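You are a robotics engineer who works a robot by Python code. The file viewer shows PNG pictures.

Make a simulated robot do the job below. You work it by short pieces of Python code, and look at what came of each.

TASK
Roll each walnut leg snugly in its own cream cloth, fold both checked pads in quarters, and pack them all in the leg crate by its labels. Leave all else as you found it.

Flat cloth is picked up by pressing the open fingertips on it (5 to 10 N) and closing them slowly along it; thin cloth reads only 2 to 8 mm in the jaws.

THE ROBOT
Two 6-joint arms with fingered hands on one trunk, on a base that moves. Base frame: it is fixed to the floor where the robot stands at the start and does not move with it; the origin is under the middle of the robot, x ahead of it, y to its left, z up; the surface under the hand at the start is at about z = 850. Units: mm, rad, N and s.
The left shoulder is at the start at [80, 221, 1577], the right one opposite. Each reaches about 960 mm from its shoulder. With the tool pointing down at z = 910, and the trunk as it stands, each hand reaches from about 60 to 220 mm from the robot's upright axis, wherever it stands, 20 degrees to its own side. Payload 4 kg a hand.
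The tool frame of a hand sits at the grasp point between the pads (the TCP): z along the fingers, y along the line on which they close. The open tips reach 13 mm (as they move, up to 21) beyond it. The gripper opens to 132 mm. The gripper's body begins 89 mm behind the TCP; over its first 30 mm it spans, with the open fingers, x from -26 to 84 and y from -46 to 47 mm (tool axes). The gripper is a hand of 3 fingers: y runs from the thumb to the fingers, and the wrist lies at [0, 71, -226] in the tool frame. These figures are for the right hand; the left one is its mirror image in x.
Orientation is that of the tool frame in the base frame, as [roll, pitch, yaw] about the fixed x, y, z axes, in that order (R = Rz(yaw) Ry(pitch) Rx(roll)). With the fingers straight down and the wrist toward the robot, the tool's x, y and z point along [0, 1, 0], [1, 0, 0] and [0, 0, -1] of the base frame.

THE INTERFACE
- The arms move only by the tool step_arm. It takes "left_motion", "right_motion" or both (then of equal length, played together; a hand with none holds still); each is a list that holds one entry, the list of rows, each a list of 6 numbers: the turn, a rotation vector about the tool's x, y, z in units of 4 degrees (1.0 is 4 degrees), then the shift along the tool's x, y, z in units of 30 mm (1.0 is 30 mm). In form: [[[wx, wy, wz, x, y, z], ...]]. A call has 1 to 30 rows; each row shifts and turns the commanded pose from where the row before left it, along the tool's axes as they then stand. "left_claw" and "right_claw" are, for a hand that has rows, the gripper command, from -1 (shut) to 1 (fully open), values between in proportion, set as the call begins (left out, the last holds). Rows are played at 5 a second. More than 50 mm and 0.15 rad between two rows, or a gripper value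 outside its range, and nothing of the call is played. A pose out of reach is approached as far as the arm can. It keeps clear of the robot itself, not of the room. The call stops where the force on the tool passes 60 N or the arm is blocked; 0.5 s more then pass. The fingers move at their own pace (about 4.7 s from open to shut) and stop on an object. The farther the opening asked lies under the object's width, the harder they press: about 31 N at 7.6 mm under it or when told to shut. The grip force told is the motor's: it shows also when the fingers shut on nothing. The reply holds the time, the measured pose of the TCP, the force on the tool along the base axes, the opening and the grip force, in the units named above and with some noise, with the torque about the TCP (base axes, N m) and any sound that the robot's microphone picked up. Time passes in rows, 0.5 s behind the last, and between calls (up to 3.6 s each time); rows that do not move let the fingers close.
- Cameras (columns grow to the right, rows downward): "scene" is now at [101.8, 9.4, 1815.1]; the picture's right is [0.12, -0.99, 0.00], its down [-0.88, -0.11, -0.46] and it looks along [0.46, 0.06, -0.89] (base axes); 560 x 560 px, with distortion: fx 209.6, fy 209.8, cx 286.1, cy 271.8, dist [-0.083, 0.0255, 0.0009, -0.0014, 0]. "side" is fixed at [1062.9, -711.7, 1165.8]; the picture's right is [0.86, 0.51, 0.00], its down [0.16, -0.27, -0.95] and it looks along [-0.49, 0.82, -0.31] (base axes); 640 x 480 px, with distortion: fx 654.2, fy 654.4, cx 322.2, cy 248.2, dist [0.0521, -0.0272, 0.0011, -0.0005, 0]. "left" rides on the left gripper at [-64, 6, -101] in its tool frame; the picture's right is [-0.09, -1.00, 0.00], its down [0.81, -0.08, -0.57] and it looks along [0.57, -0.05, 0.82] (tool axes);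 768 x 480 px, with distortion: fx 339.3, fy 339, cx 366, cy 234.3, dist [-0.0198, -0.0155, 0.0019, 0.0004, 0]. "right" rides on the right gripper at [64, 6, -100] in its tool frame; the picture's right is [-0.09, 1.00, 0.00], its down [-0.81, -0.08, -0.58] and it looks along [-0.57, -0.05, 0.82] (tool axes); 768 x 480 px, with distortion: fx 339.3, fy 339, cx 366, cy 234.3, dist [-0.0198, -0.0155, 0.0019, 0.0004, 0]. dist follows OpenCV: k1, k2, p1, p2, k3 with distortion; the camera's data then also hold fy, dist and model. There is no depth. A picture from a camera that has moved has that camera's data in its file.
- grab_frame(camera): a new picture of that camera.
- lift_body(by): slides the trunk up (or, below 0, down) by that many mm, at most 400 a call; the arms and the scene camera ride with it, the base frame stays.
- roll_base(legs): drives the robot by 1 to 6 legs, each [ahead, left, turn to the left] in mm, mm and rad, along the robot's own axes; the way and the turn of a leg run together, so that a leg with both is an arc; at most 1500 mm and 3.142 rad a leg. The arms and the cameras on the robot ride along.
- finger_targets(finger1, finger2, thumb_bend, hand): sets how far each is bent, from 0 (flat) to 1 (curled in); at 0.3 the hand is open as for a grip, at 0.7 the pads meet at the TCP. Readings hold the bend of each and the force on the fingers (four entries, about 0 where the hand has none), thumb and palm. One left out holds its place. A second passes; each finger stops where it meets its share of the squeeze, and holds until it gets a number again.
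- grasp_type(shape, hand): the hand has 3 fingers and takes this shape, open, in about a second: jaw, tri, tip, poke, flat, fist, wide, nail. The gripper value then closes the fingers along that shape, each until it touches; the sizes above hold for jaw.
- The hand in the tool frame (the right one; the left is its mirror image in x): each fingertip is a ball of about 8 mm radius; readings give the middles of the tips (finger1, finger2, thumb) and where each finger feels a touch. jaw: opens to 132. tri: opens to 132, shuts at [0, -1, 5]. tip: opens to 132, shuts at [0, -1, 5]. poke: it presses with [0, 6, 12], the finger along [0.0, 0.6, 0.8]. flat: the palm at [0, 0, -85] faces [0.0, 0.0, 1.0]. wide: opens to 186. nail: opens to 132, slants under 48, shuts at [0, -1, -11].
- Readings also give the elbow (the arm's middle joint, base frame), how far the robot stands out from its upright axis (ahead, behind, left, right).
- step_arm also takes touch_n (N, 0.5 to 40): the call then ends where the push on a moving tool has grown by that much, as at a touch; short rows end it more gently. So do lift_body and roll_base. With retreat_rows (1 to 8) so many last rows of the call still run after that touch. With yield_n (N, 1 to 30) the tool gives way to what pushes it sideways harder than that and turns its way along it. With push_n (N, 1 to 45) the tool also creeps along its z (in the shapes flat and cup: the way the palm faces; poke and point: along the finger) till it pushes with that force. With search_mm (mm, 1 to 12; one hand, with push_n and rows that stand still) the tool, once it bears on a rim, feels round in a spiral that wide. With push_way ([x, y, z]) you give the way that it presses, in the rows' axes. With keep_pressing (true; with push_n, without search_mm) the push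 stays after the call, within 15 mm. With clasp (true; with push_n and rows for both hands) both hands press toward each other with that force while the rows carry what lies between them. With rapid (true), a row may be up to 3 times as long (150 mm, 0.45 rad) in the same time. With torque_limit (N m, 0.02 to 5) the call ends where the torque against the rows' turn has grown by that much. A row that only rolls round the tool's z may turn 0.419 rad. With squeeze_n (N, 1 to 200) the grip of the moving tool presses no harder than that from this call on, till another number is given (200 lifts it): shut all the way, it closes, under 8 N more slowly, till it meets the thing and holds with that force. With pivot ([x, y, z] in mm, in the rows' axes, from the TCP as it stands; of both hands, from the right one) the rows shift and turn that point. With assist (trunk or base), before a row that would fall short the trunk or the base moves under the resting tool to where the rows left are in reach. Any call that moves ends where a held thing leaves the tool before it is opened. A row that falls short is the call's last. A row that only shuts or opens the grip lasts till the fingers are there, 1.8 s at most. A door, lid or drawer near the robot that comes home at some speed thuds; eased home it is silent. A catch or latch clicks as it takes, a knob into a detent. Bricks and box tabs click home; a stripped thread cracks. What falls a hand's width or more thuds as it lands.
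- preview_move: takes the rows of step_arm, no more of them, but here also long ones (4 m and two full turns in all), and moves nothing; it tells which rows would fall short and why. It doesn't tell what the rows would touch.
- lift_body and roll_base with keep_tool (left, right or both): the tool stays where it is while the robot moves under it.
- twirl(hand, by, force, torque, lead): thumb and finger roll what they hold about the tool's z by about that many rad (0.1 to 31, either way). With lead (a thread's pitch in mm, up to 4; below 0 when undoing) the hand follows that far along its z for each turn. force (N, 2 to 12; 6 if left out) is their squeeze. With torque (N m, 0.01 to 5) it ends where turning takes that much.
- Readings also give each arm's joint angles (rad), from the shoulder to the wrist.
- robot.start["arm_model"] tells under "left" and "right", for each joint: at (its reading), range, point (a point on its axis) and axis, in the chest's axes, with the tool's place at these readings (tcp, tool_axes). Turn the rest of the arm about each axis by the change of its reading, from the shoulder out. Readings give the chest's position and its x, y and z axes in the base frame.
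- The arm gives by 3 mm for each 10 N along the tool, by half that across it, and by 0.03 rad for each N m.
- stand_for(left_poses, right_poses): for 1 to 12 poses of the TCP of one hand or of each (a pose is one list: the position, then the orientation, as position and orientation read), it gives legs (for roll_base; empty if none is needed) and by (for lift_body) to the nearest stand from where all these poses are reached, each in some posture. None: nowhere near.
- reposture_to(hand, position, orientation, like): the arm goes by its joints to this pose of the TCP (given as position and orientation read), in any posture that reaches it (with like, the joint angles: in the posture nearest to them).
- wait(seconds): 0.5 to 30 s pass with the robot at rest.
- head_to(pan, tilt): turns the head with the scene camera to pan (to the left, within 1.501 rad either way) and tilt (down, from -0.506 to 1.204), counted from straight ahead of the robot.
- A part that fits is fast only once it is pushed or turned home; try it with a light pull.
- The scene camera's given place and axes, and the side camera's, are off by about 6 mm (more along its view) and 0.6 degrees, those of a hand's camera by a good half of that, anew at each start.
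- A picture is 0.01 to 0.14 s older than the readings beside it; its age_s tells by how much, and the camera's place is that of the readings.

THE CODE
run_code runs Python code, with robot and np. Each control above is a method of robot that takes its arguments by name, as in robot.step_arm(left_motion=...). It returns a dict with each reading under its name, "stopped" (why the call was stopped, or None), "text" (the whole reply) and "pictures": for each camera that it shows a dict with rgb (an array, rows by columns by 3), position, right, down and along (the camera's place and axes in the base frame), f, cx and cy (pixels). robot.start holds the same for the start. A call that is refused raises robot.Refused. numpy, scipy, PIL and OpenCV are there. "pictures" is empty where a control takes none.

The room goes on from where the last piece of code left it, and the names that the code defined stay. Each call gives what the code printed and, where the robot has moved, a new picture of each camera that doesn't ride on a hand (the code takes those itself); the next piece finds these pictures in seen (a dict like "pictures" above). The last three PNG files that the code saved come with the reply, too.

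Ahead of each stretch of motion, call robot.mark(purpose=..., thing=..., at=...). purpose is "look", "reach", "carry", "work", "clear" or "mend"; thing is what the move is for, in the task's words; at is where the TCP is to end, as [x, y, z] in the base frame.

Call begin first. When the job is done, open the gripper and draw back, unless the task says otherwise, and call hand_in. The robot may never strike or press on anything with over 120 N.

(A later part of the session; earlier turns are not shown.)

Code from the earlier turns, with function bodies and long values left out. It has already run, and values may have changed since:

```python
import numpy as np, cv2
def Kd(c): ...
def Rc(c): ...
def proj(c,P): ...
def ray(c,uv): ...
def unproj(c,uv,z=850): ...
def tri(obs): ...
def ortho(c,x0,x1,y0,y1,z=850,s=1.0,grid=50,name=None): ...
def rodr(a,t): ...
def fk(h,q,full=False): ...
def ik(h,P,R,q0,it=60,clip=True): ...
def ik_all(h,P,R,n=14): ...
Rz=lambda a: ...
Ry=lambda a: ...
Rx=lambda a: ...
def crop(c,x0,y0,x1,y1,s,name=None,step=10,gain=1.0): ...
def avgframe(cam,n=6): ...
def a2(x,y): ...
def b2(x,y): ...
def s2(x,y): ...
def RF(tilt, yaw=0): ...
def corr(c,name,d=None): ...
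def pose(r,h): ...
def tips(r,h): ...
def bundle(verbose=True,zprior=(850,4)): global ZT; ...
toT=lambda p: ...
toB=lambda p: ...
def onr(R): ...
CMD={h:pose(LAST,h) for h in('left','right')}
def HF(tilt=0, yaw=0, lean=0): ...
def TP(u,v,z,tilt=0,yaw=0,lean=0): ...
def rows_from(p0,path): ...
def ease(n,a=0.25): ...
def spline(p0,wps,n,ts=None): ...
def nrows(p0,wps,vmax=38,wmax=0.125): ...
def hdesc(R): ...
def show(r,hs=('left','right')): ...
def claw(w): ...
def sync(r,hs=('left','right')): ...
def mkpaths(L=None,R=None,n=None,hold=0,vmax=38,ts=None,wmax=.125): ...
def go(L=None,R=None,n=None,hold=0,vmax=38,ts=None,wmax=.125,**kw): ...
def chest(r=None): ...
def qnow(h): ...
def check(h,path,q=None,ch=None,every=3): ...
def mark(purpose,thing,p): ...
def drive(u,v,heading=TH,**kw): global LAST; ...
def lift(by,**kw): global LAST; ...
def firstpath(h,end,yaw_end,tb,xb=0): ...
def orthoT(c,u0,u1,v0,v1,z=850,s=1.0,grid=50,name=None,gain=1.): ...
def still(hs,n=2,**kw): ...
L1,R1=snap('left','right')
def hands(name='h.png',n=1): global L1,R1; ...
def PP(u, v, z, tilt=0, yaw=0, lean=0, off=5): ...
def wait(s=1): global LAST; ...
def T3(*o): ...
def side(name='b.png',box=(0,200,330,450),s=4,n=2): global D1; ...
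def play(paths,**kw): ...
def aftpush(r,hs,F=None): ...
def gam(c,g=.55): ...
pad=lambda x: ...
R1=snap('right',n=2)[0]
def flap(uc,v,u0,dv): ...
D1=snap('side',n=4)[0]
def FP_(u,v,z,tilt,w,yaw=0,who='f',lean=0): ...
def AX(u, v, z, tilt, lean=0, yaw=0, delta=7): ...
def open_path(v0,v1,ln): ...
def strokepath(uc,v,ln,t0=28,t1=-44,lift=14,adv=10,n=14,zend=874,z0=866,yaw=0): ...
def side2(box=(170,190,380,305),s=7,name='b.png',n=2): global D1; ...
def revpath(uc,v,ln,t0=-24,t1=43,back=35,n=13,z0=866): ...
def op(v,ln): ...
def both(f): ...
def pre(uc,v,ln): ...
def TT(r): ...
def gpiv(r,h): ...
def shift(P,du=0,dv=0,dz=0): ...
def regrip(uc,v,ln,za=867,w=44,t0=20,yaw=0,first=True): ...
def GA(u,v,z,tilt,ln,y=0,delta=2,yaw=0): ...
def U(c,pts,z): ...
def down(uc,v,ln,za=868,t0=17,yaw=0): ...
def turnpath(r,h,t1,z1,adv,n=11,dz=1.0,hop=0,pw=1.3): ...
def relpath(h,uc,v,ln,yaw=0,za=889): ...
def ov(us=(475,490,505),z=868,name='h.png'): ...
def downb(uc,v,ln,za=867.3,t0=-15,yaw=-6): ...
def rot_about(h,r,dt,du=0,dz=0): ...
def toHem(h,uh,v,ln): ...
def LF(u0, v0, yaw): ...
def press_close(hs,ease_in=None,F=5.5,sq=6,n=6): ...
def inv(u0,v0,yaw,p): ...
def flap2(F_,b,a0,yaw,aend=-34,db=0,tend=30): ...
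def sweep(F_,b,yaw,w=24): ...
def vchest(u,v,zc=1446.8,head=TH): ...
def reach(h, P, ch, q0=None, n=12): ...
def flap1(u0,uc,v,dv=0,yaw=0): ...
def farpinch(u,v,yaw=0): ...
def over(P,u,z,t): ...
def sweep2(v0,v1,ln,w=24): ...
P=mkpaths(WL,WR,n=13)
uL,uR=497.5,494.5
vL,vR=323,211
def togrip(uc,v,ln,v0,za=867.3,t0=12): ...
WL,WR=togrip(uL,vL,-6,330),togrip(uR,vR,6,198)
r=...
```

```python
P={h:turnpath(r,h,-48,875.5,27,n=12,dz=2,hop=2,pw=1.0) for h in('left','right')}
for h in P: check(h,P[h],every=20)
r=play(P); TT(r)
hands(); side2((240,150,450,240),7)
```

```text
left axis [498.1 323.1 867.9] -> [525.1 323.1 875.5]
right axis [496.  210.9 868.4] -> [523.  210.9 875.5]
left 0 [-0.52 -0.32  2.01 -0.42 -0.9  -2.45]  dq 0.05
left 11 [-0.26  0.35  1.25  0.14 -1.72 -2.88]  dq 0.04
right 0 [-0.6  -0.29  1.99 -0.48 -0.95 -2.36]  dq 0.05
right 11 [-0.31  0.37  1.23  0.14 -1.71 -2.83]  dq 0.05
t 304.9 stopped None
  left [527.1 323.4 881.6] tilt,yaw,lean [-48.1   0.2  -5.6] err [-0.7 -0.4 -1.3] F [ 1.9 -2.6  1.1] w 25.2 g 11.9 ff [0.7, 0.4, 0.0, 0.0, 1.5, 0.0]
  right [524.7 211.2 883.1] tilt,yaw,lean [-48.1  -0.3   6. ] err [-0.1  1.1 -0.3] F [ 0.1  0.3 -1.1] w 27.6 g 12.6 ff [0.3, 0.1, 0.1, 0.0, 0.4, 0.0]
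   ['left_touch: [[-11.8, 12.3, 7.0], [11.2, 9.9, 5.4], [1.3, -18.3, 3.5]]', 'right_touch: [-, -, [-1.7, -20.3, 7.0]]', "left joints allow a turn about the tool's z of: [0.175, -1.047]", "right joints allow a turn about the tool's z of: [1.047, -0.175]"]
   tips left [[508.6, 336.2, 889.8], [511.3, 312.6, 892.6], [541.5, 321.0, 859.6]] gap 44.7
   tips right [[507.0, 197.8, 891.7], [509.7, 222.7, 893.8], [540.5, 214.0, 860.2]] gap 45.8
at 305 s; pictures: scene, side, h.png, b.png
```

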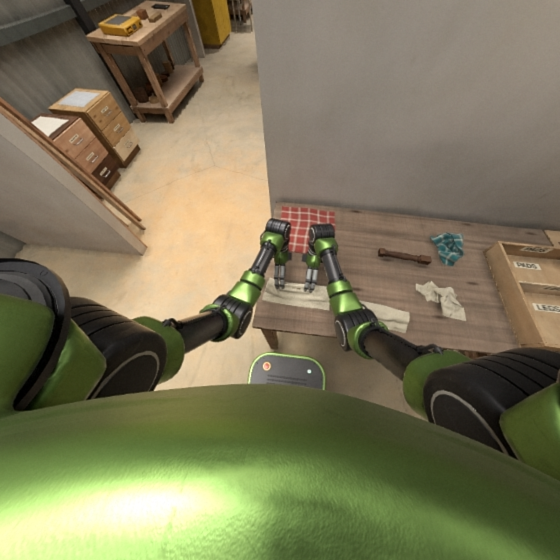

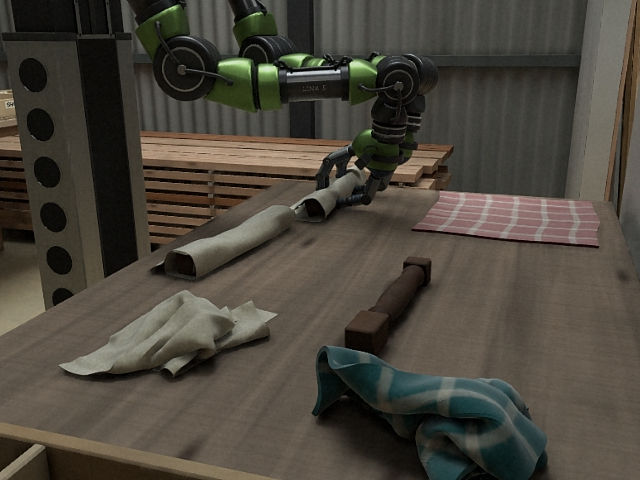

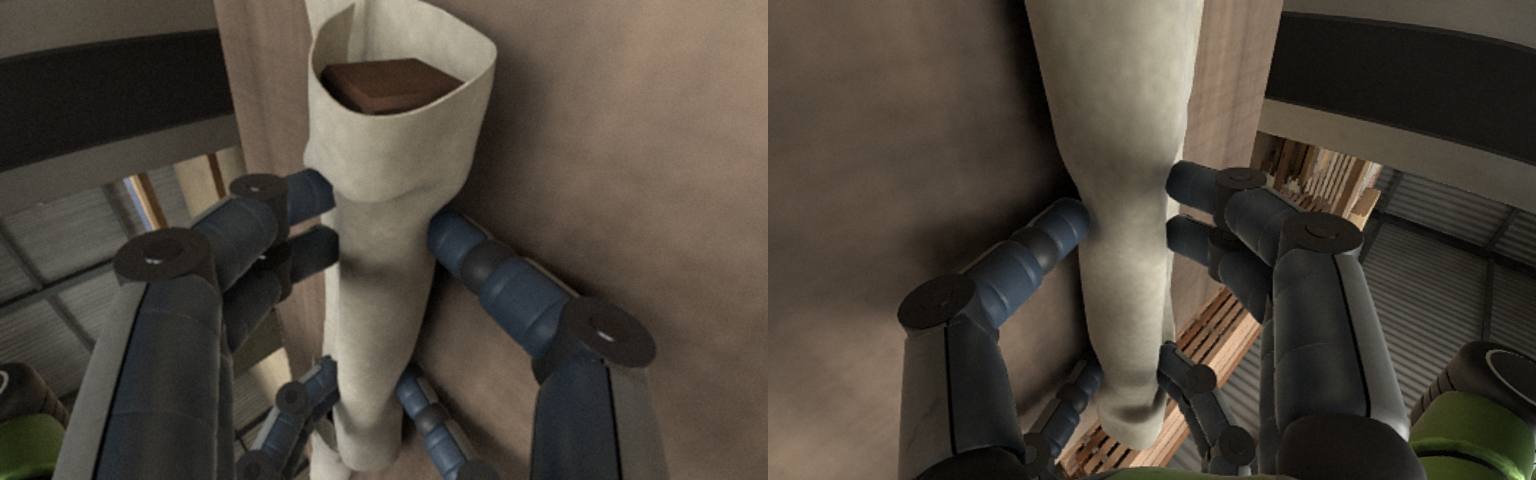

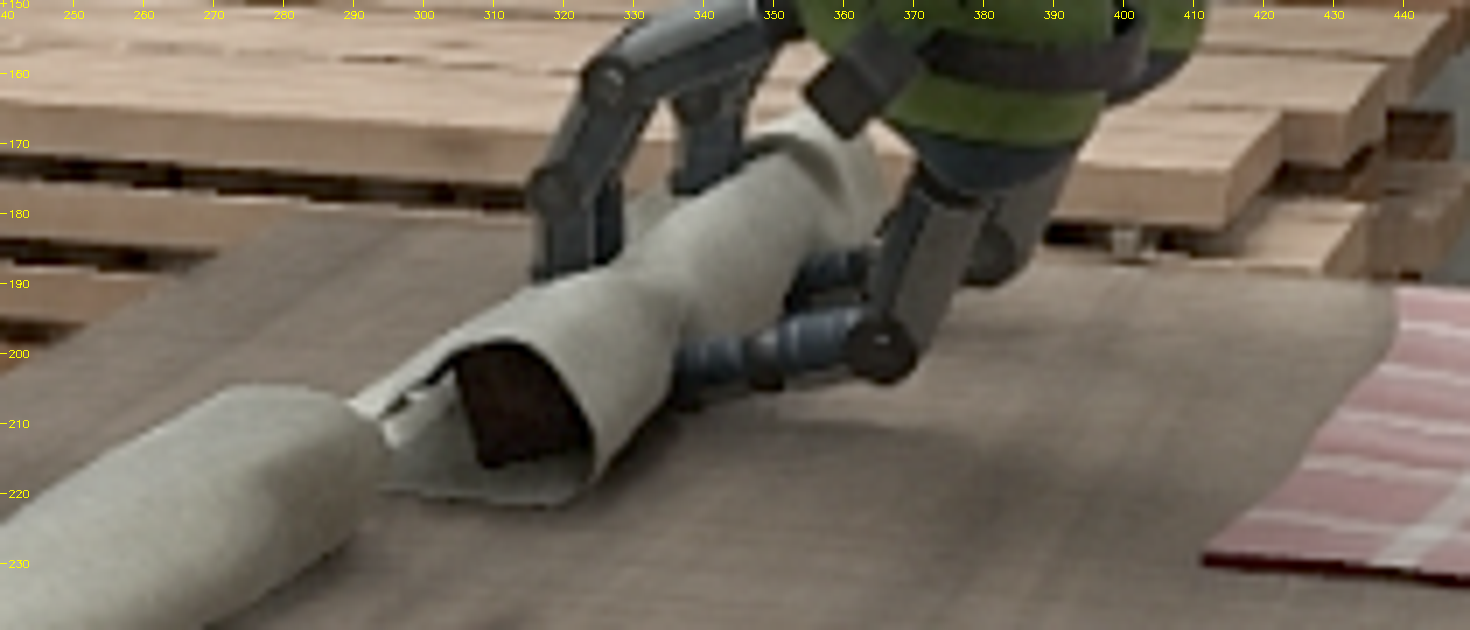

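```python
def relp2(h,v,ln): return [shift(CMD[h],6,0,3),shift(CMD[h],15,0,9),TP(540,v,918,-30,0,ln),TP(500,v,925,-10,0,ln*.5),TP(470,v,915,0,0,0)]
WL,WR=relp2('left',328,-6),relp2('right',200,6); WL[-1]=TP(470,337,915); WR[-1]=TP(470,172,915); WR[-2]=TP(500,182,925,-10,0,3)
mark('reach','near hem of the cream cloth',WR[-1])
r=go(L=WL,R=WR,n=14,lw=42,rw=42); TT(r)
hands(); side2((240,150,450,240),7)
```

```text
t 308.7 stopped None
  left [469.1 336.9 913.9] tilt,yaw,lean [-0.  0. -0.] err [-0.9 -0.1 -1.1] F [ 0.2 -0.  -0.4] w 41.3 g 0.0 ff [0.0, 0.1, 0.1, 0.0, 0.1, 0.1]
  right [469.4 172.7 914.2] tilt,yaw,lean [ 0.1 -0.1 -0. ] err [-0.6  0.7 -0.8] F [ 0.8 -0.6  0.8] w 41.9 g 0.0 ff [0.0, 0.1, 0.0, 0.0, 0.0, 0.0]
   ["left joints allow a turn about the tool's z of: [0.175, -1.222]", "right joints allow a turn about the tool's z of: [1.222, -0.175]"]
   tips left [[440.3, 348.8, 908.5], [440.0, 325.6, 909.0], [499.1, 337.4, 910.4]] gap 59.0
   tips right [[440.0, 161.0, 909.2], [440.3, 184.9, 909.0], [499.5, 172.6, 910.2]] gap 59.4
at 309 s; pictures: scene, side, h.png, b.png
```

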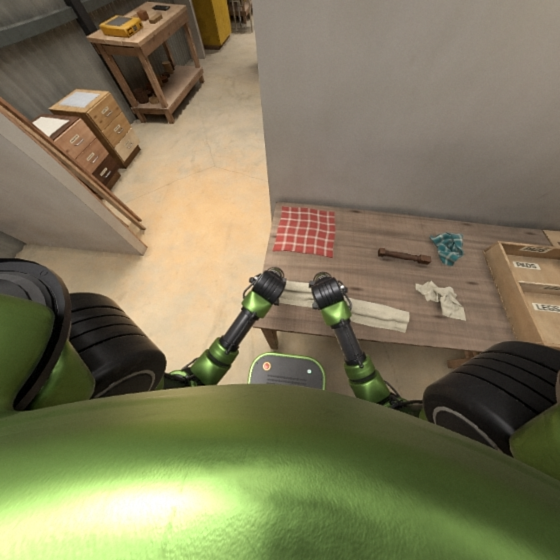

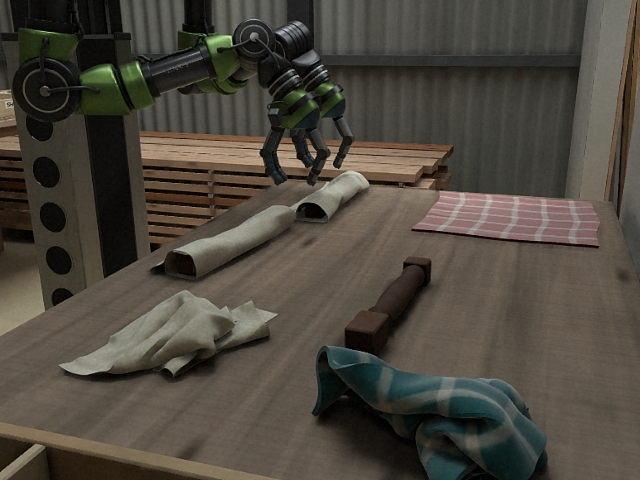

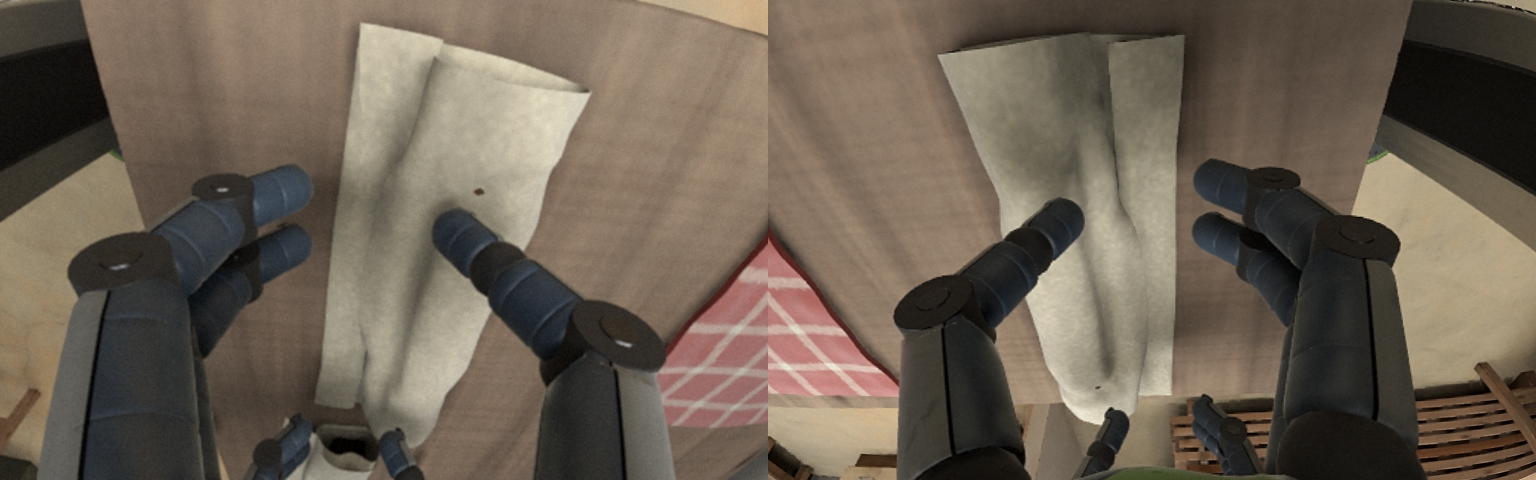

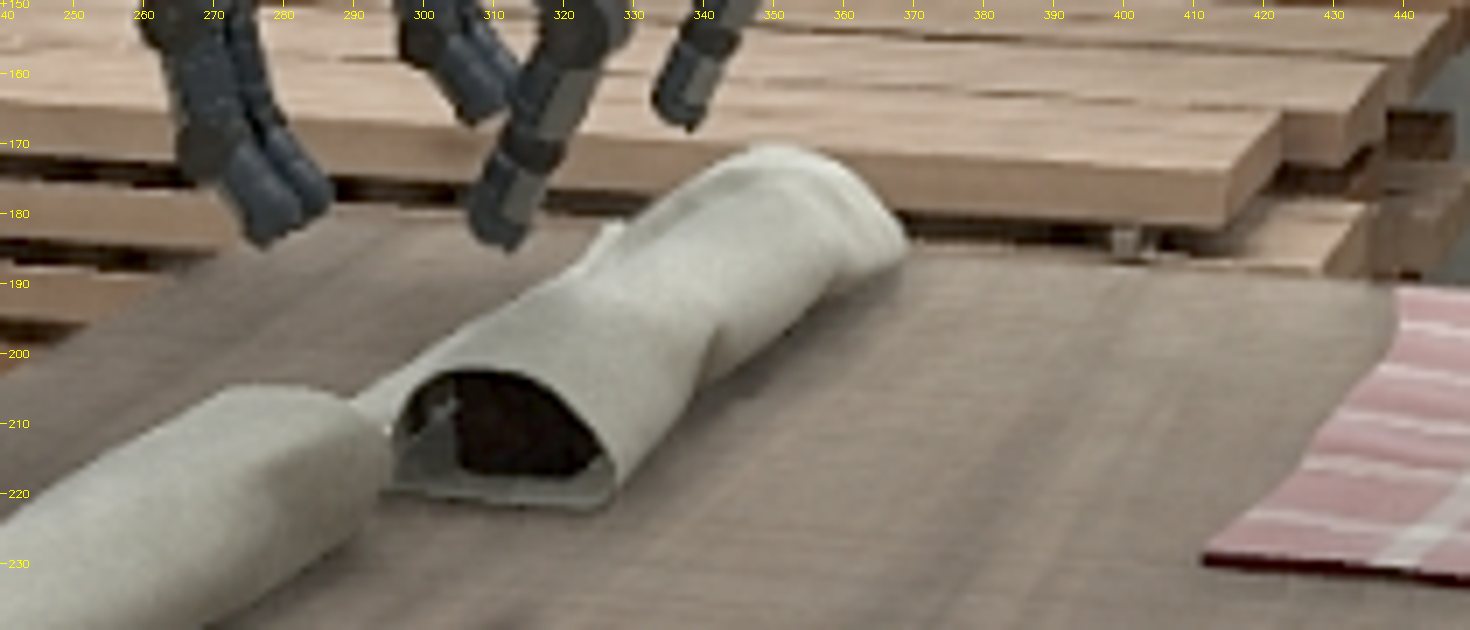

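```python
print('leg',U(D1,[(305,216),(308,217.5),(321,217.5)],852))
print('near hem L',U(L1,[(361,24),(345,160),(328,300),(315,403)],856),'R',U(R1,[(1185-768,36),(1178-768,170),(1171-768,395)],856))
print('corners',T3((L1,(361,24)),(R1,(1171-768,395))),T3((L1,(315,403)),(R1,(1185-768,36))))
print('flap hem L',U(L1,[(436,57),(400,170),(365,235),(360,300)],860),'R',U(R1,[(1108-768,43),(1120-768,200),(1142-768,260),(1143-768,350)],860))
print('front',U(L1,[(591,92),(545,190),(470,362)],862),U(R1,[(938-768,54),(1000-768,205),(1045-768,360)],862))
print('spot',T3((L1,(479,191)),(R1,(1098-768,387))))
crop(gam(L1,1.3),290,0,610,480,2.2,'a.png',20); crop(gam(R1,1.2),150,0,450,480,2.2,'c.png',20);
```

```text
leg [[499.2, 137.7, 852.0], [507.6, 129.8, 852.0], [529.7, 136.1, 852.0]]
near hem L [[460.0, 395.0, 856.0], [457.5, 338.0, 856.0], [452.6, 242.3, 856.0], [445.7, 117.6, 856.0]] R [[444.2, 118.6, 856.0], [448.7, 180.9, 856.0], [459.6, 401.0, 856.0]]
corners (array([459.9, 395.1, 859.3]), array([0.2, 0.2])) (array([445. , 118.5, 856.6]), array([0.7, 0.7]))
flap hem L [[490.8, 386.8, 860.0], [484.0, 337.1, 860.0], [471.0, 297.8, 860.0], [472.7, 248.4, 860.0]] R [[477.1, 117.8, 860.0], [481.1, 193.9, 860.0], [472.5, 237.4, 860.0], [479.2, 327.3, 860.0]]
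front [[558.0, 381.2, 862.0], [556.4, 334.7, 862.0], [557.4, 194.8, 862.0]] [[550.2, 113.9, 862.0], [546.9, 189.7, 862.0], [557.1, 330.7, 862.0]]
spot (array([515.1, 340.2, 881.4]), array([0.6, 0.6]))
at 309 s; pictures: a.png, c.png
```

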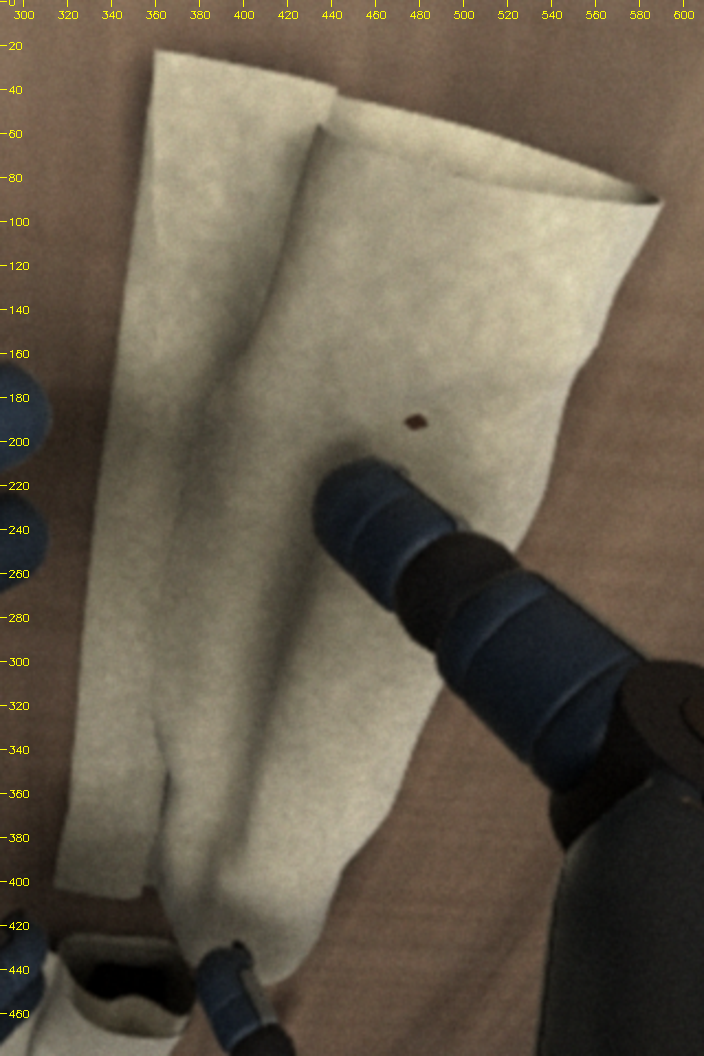

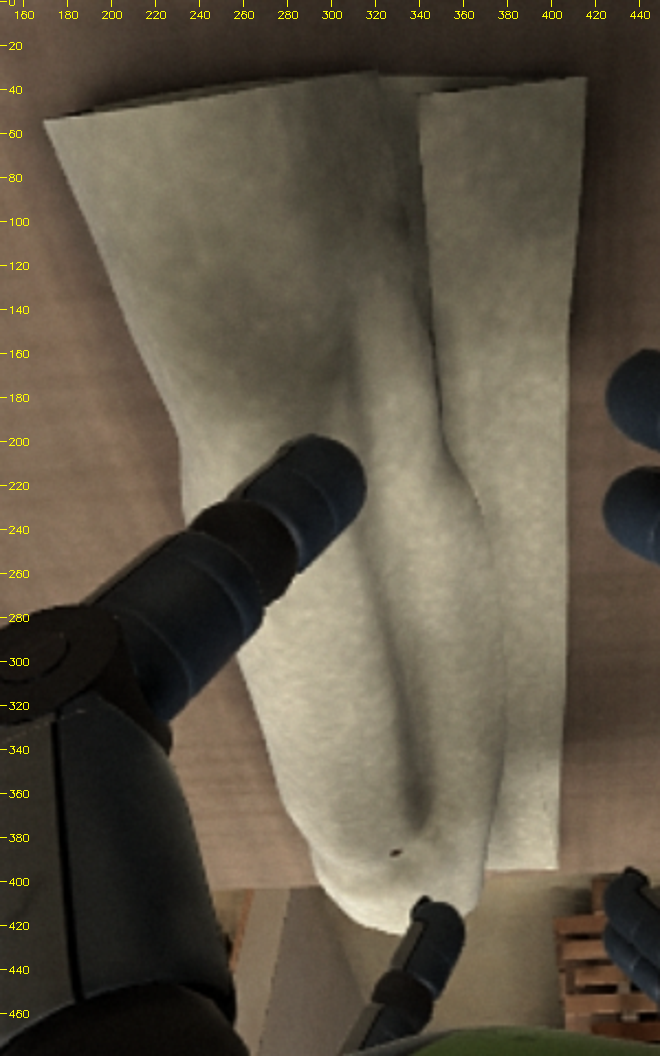

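```python
def dragout(uh,v,dz=0,yaw=-3,w=36,L=64):
    u=uh+6
    a=[FP_(u-3,v,885,26,w,yaw),FP_(u,v,863+dz,37,w,yaw)]
    b=[FP_(u-12,v+.6,860.2+dz,37,w,yaw),FP_(u-32,v+1.6,859.8+dz,26,w,yaw),FP_(u-L,v+3,860.3+dz,2,w,yaw)]
    return a,b
aL,bL=dragout(457.3,339,0.8); aR,bR=dragout(448.2,171,0)
mark('work','draw the near hem of the cream cloth out flat',bR[-1])
P1=mkpaths(aL,aR,n=8,hold=1)
for h in P1: check(h,P1[h],every=20)
r=play(P1,lw=36,rw=36); TT(r)
hands('a.png')
if max(r['left_wrist_force'][2],r['right_wrist_force'][2])<10:
    r=go(L=bL,R=bR,n=12,hold=1); TT(r)
hands(); side2((240,150,450,240),7)
```

```text
left 0 [-0.53 -0.27  2.13 -0.36 -1.22 -2.61]  dq 0.04
left 8 [-0.76 -0.51  1.95 -1.37 -0.71 -1.64]  dq 0.00
right 0 [-0.53 -0.27  2.13 -0.37 -1.23 -2.6 ]  dq 0.03
right 8 [-0.86 -0.49  1.94 -1.37 -0.91 -1.6 ]  dq 0.00
t 310.8 stopped None
  left [480.2 338.  881.4] tilt,yaw,lean [37.  -2.9  0.2] err [-1.1 -0.1 -1.6] F [-0.6  0.6 -1.7] w 36.1 g 0.0 ff [0.0, 0.1, 0.0, 0.0, 0.0, 0.0]
  right [471.5 171.2 881.9] tilt,yaw,lean [37.1 -3.1 -0.1] err [-0.7  1.1 -0.3] F [-0.1 -1.9  1.3] w 36.9 g 0.0 ff [0.0, 0.0, 0.0, 0.0, 0.1, 0.0]
   ["left joints allow a turn about the tool's z of: [0.349, -5.411]", "right joints allow a turn about the tool's z of: [5.236, -0.524]"]
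   tips left [[463.0, 351.0, 861.5], [463.6, 326.8, 860.8], [503.8, 337.0, 894.6]] gap 52.5
   tips right [[453.9, 160.1, 862.5], [454.0, 184.0, 862.2], [495.2, 169.8, 895.6]] gap 53.0
t 313.9 stopped None
  left [424.4 340.5 865.6] tilt,yaw,lean [ 1.9 -3.  -0. ] err [-0.7 -0.2 -0.9] F [0.2 0.8 1.7] w 36.4 g 0.0 ff [0.3, 1.3, 0.0, 0.1, 0.0, 0.1]
  right [415.7 173.8 866. ] tilt,yaw,lean [ 2.3 -3.   0.2] err [-0.3  1.1  0.3] F [ 1.2 -1.   3.1] w 36.4 g 0.0 ff [1.6, 1.2, 0.0, 0.0, 0.0, 0.0]
   ['left_touch: [-, [10.2, 24.8, 15.0], -]', 'right_touch: [[12.8, 25.8, 15.0], [-10.4, 25.9, 15.3], -]', "left joints allow a turn about the tool's z of: [0.349, -1.396]", "right joints allow a turn about the tool's z of: [1.222, -0.349]"]
   tips left [[398.6, 354.7, 859.5], [397.5, 330.0, 859.8], [451.3, 339.4, 862.8]] gap 53.4
   tips right [[388.4, 163.4, 859.8], [390.5, 187.6, 859.4], [443.0, 172.2, 863.7]] gap 53.8
at 314 s; pictures: scene, side, a.png, h.png, b.png
```

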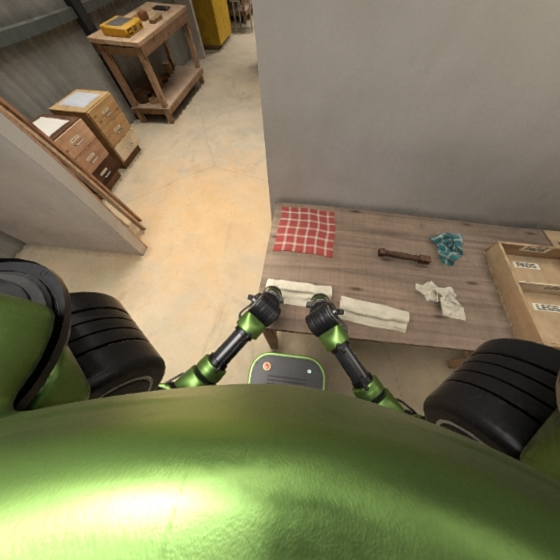

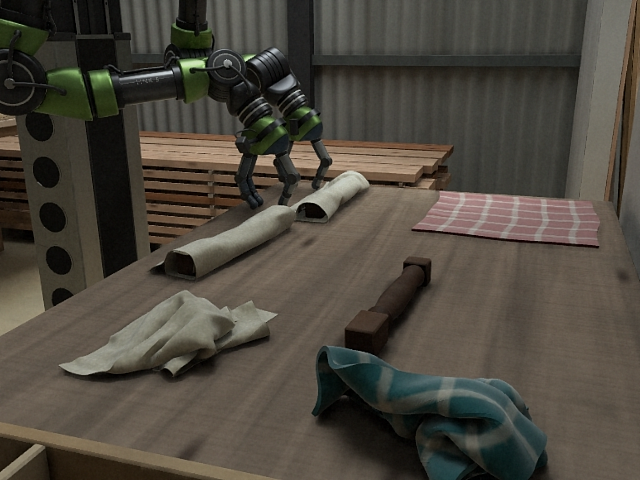

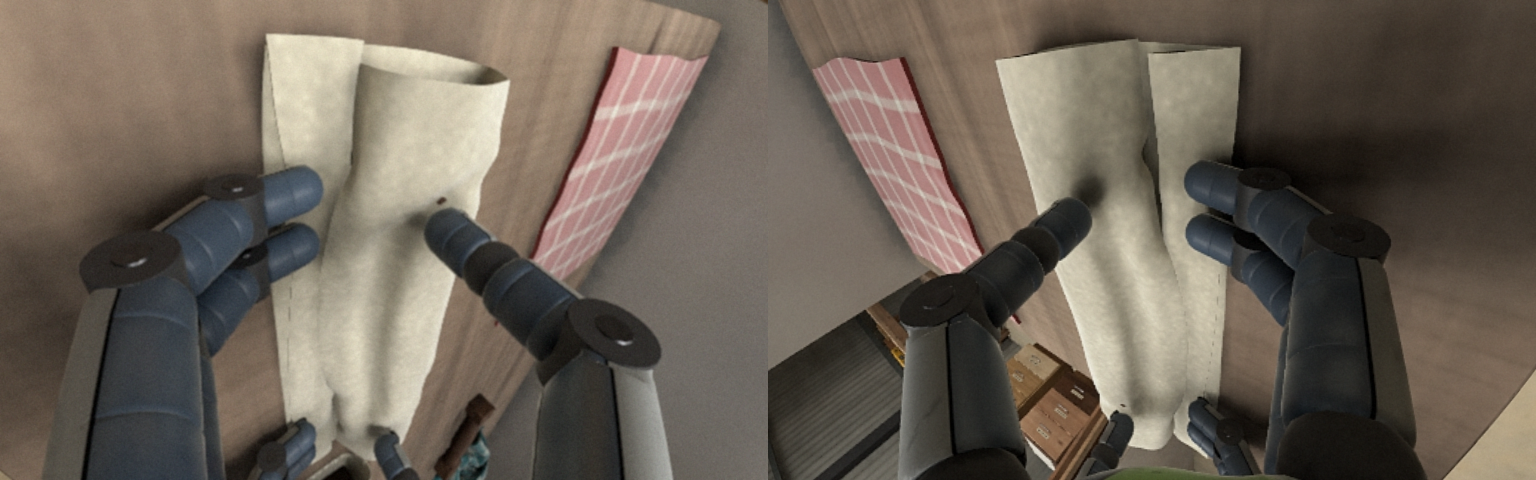

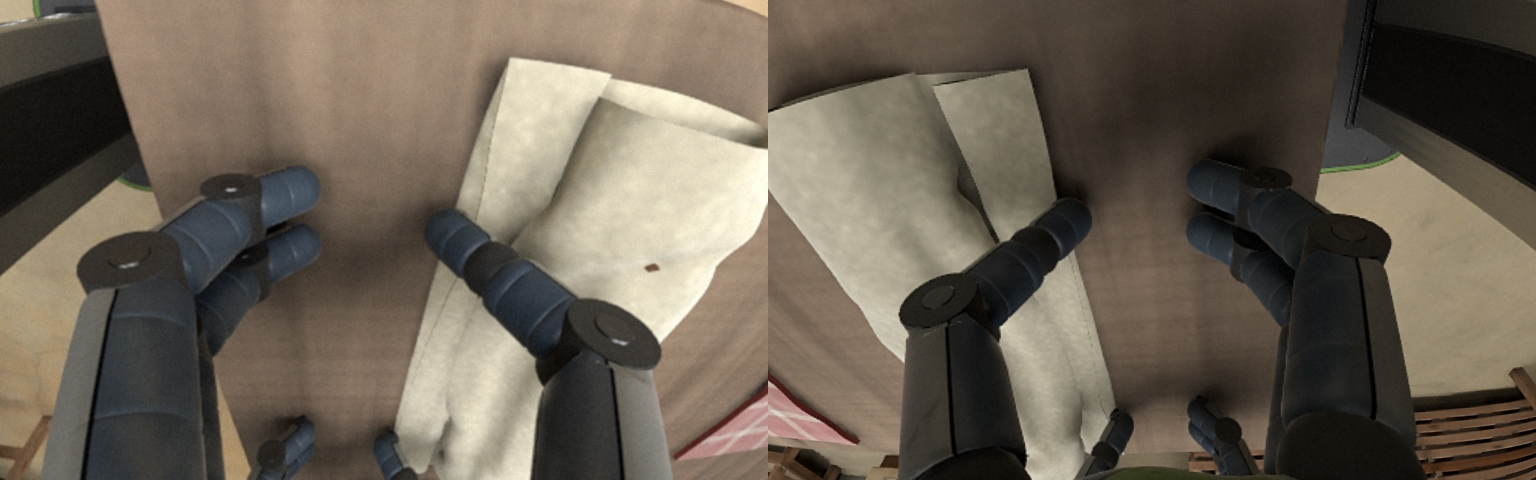

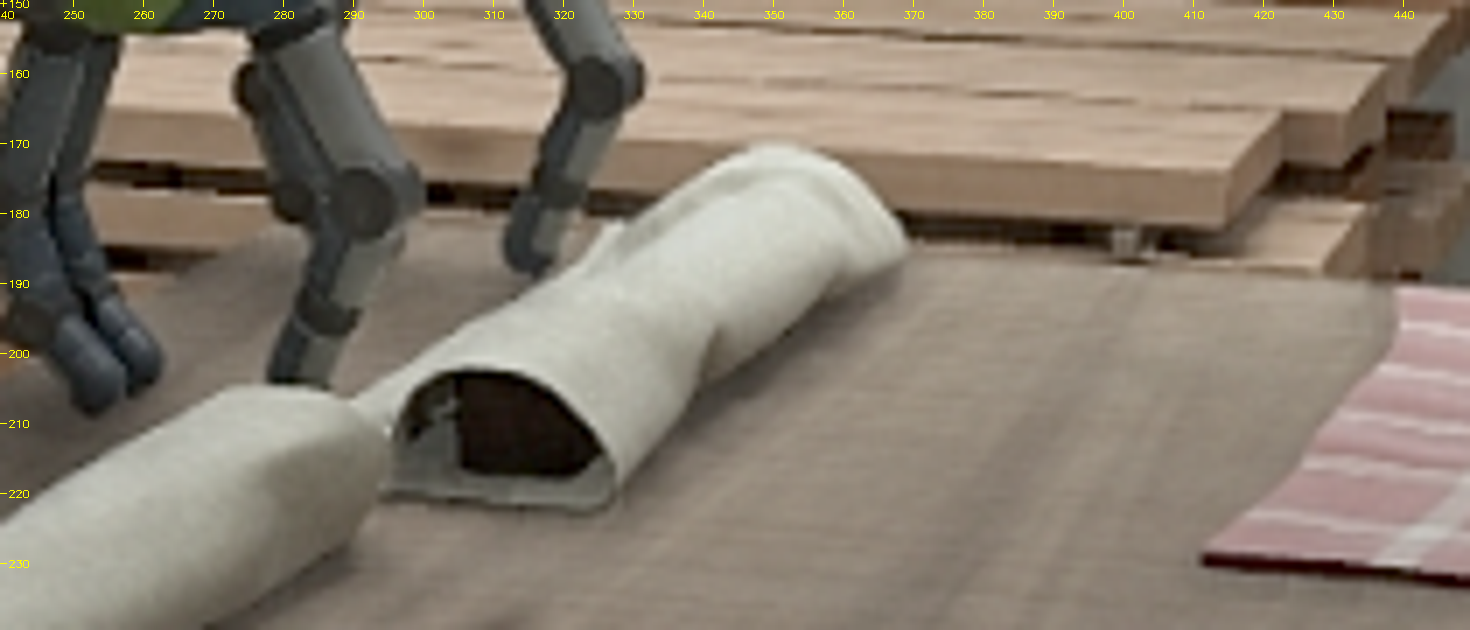

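```python
def dragout(uh,v,dz=0,dze=0,yaw=-3,w=36,L=66,inn=12):
    u=uh+inn
    a=[FP_(u-40,v+2,872,14,w,yaw),FP_(u-8,v,875,33,w,yaw),FP_(u,v,860.1+dz,38,w,yaw)]
    b=[FP_(u-14,v+.6,859.1+dz,37,w,yaw),FP_(u-36,v+1.6,859.2+dz*.8,26,w,yaw),FP_(u-L,v+3,860.2+dze,2,w,yaw)]
    return a,b
aL,bL=dragout(457.3,339,1.4,.7); aR,bR=dragout(448.2,171,0)
mark('mend','draw the near hem of the cream cloth out flat',bR[-1])
r=go(L=aL,R=aR,n=10,hold=1); TT(r)
hands('a.png')
```

```text
t 317.6 stopped None
  left [485.9 338.2 879.3] tilt,yaw,lean [38.1 -2.9  0.1] err [-1.1  0.1 -1.8] F [-0.8  0.6 -0.7] w 36.1 g 0.0 ff [0.0, 0.1, 0.0, 0.1, 0.0, 0.1]
  right [476.7 171.1 879.6] tilt,yaw,lean [38.1 -2.9  0.1] err [-1.1  1.  -0.1] F [-0.  -1.9  2.2] w 35.9 g 0.1 ff [0.0, 0.0, 0.1, 0.0, 0.0, 0.0]
   ["left joints allow a turn about the tool's z of: [0.349, -5.411]", "right joints allow a turn about the tool's z of: [5.236, -0.524]"]
   tips left [[469.5, 350.6, 860.2], [467.5, 327.3, 859.1], [509.3, 337.3, 892.9]] gap 52.7
   tips right [[459.0, 159.6, 858.3], [459.7, 184.7, 860.2], [500.2, 169.8, 893.7]] gap 53.5
at 318 s; pictures: scene, side, a.png
```

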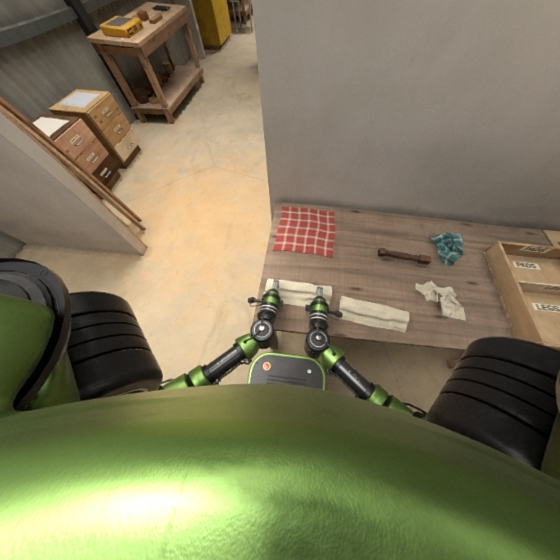

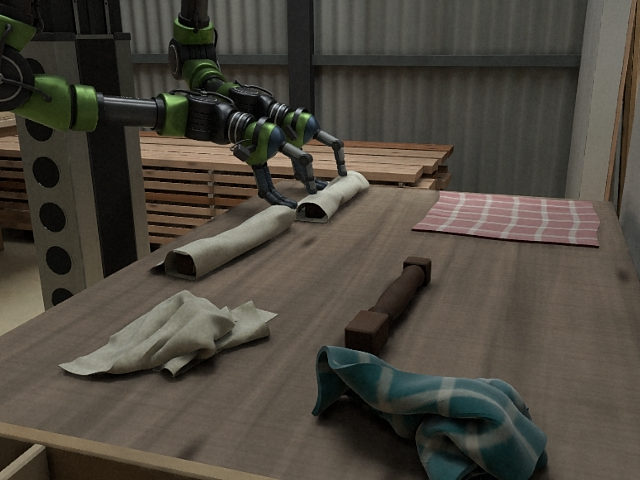

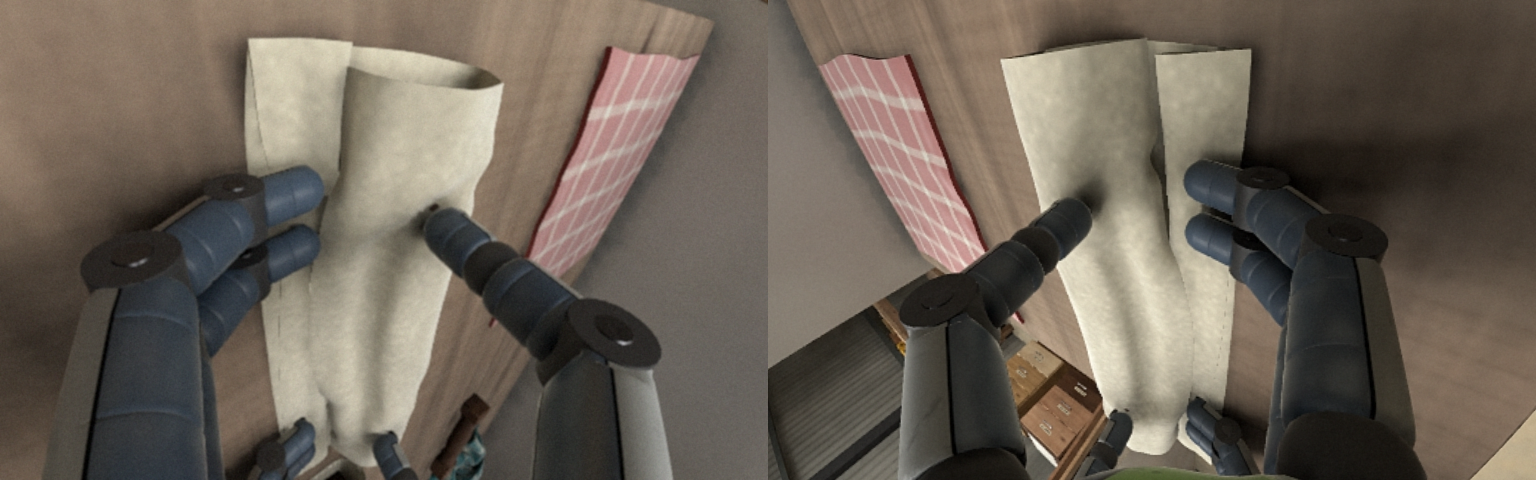

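```python
def drag2(u,v,dz,dze,yaw=-3,w=36,L=66):
    return [FP_(u-1,v,858.3+dz,38,w,yaw),FP_(u-16,v+.6,857.2+dz,37,w,yaw),FP_(u-38,v+1.6,857.6+dz*.8,26,w,yaw),FP_(u-L,v+3,859.6+dze,2,w,yaw)]
bL,bR=drag2(469.3,339,1.4,.7),drag2(460.2,171,0,0)
P=mkpaths(bL,bR,n=14,hold=1,ts=[0,6,22,45,80])
r=play({h:p[:6] for h,p in P.items()}); TT(r); hands('a.png')
```

```text
t 319.5 stopped None
  left [462.3 338.8 876.4] tilt,yaw,lean [32.2 -2.8  0.1] err [ 0.1 -0.3  0.1] F [1.3 0.2 4. ] w 36.7 g 0.1 ff [0.0, 0.0, 0.0, 0.0, 0.0, 0.0]
  right [452.7 172.4 876.9] tilt,yaw,lean [32.2 -2.9  0.1] err [-0.3  1.4  1.9] F [ 2.2 -0.9  7.3] w 38.5 g 6.4 ff [0.0, 0.1, 0.1, 0.1, 5.2, 0.1]
   ['right_touch: [-, -, [-1.9, -32.8, 15.0]]', "left joints allow a turn about the tool's z of: [0.349, -5.411]", "right joints allow a turn about the tool's z of: [2.094, -0.524]"]
   tips left [[443.9, 351.2, 859.2], [443.3, 327.7, 858.5], [488.4, 337.6, 887.9]] gap 53.5
   tips right [[433.3, 161.4, 859.3], [433.8, 186.2, 859.4], [480.2, 170.9, 889.4]] gap 55.5
at 320 s; pictures: scene, side, a.png
```

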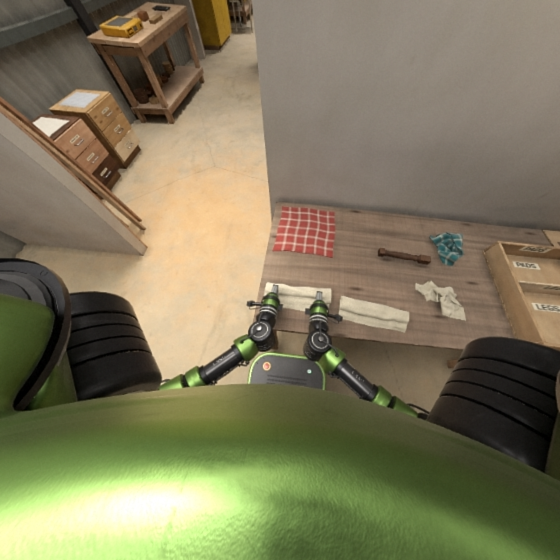

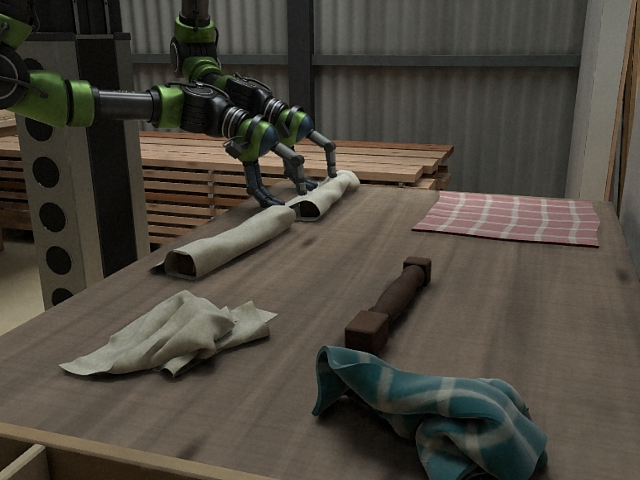

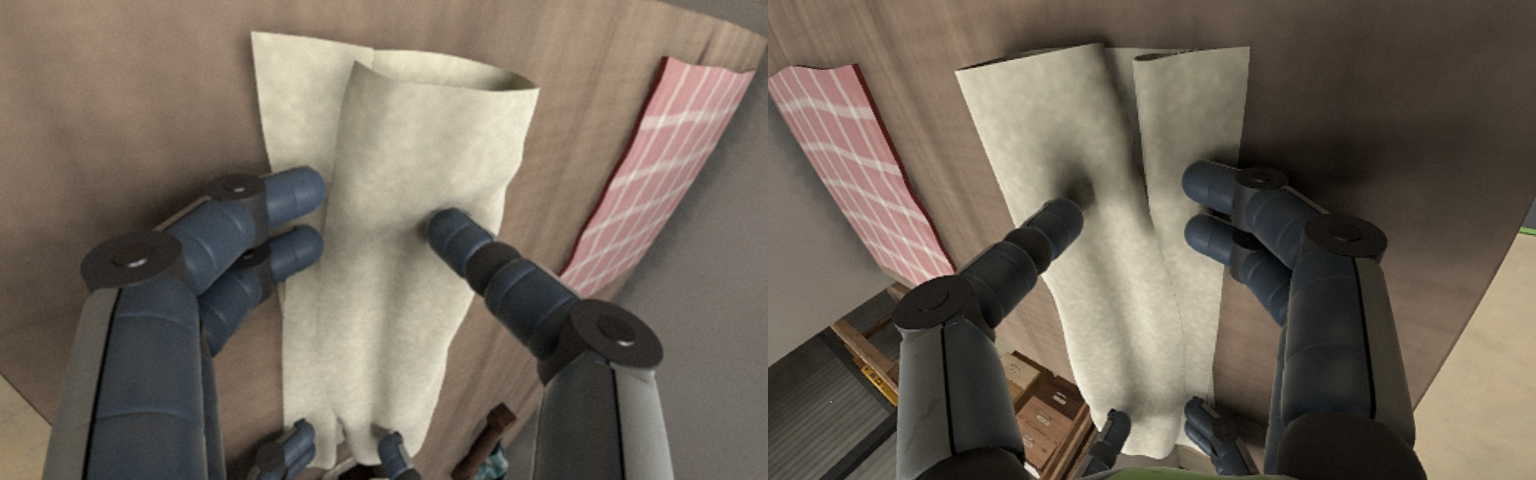

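```python
def fpos(h):
    p,R=CMD[h]; return toT(p+R@np.array([0,26,4.5]))
print(fpos('left'),fpos('right'))
def drag3(h,dz):
    u,v,z=fpos(h); return [FP_(u-5,v+.2,857.9+dz,39,36,-3),FP_(u-24,v+1.2,857.6+dz,39,36,-3),FP_(u-42,v+2,857.8+dz,30,36,-3)]
r=go(L=drag3('left',.8),R=drag3('right',0),n=10,hold=1); TT(r); hands(); side2((240,150,450,240),7)
```

```text
[442.42 340.08 858.8 ] [433.32 172.08 857.51]
t 322.9 stopped None
  left [420.8 340.8 876.4] tilt,yaw,lean [30.1 -2.9  0.2] err [ 0.1 -0.2  0.9] F [ 2.1 -0.1  5.8] w 37.2 g 0.0 ff [0.0, 0.0, 0.0, 0.1, 0.0, 0.0]
  right [410.8 174.6 875.6] tilt,yaw,lean [30.  -2.9  0.1] err [-0.8  1.6  0.9] F [ 2.  -1.3  5.6] w 36.4 g 0.0 ff [0.1, 0.1, 0.1, 0.0, 0.0, 0.1]
   ["left joints allow a turn about the tool's z of: [0.524, -2.269]", "right joints allow a turn about the tool's z of: [1.571, -0.698]"]
   tips left [[401.7, 353.2, 859.4], [400.0, 330.3, 858.7], [445.6, 339.4, 886.7]] gap 52.7
   tips right [[390.2, 163.6, 858.5], [391.2, 188.3, 858.9], [436.4, 173.4, 885.9]] gap 53.3
at 323 s; pictures: scene, side, h.png, b.png
```

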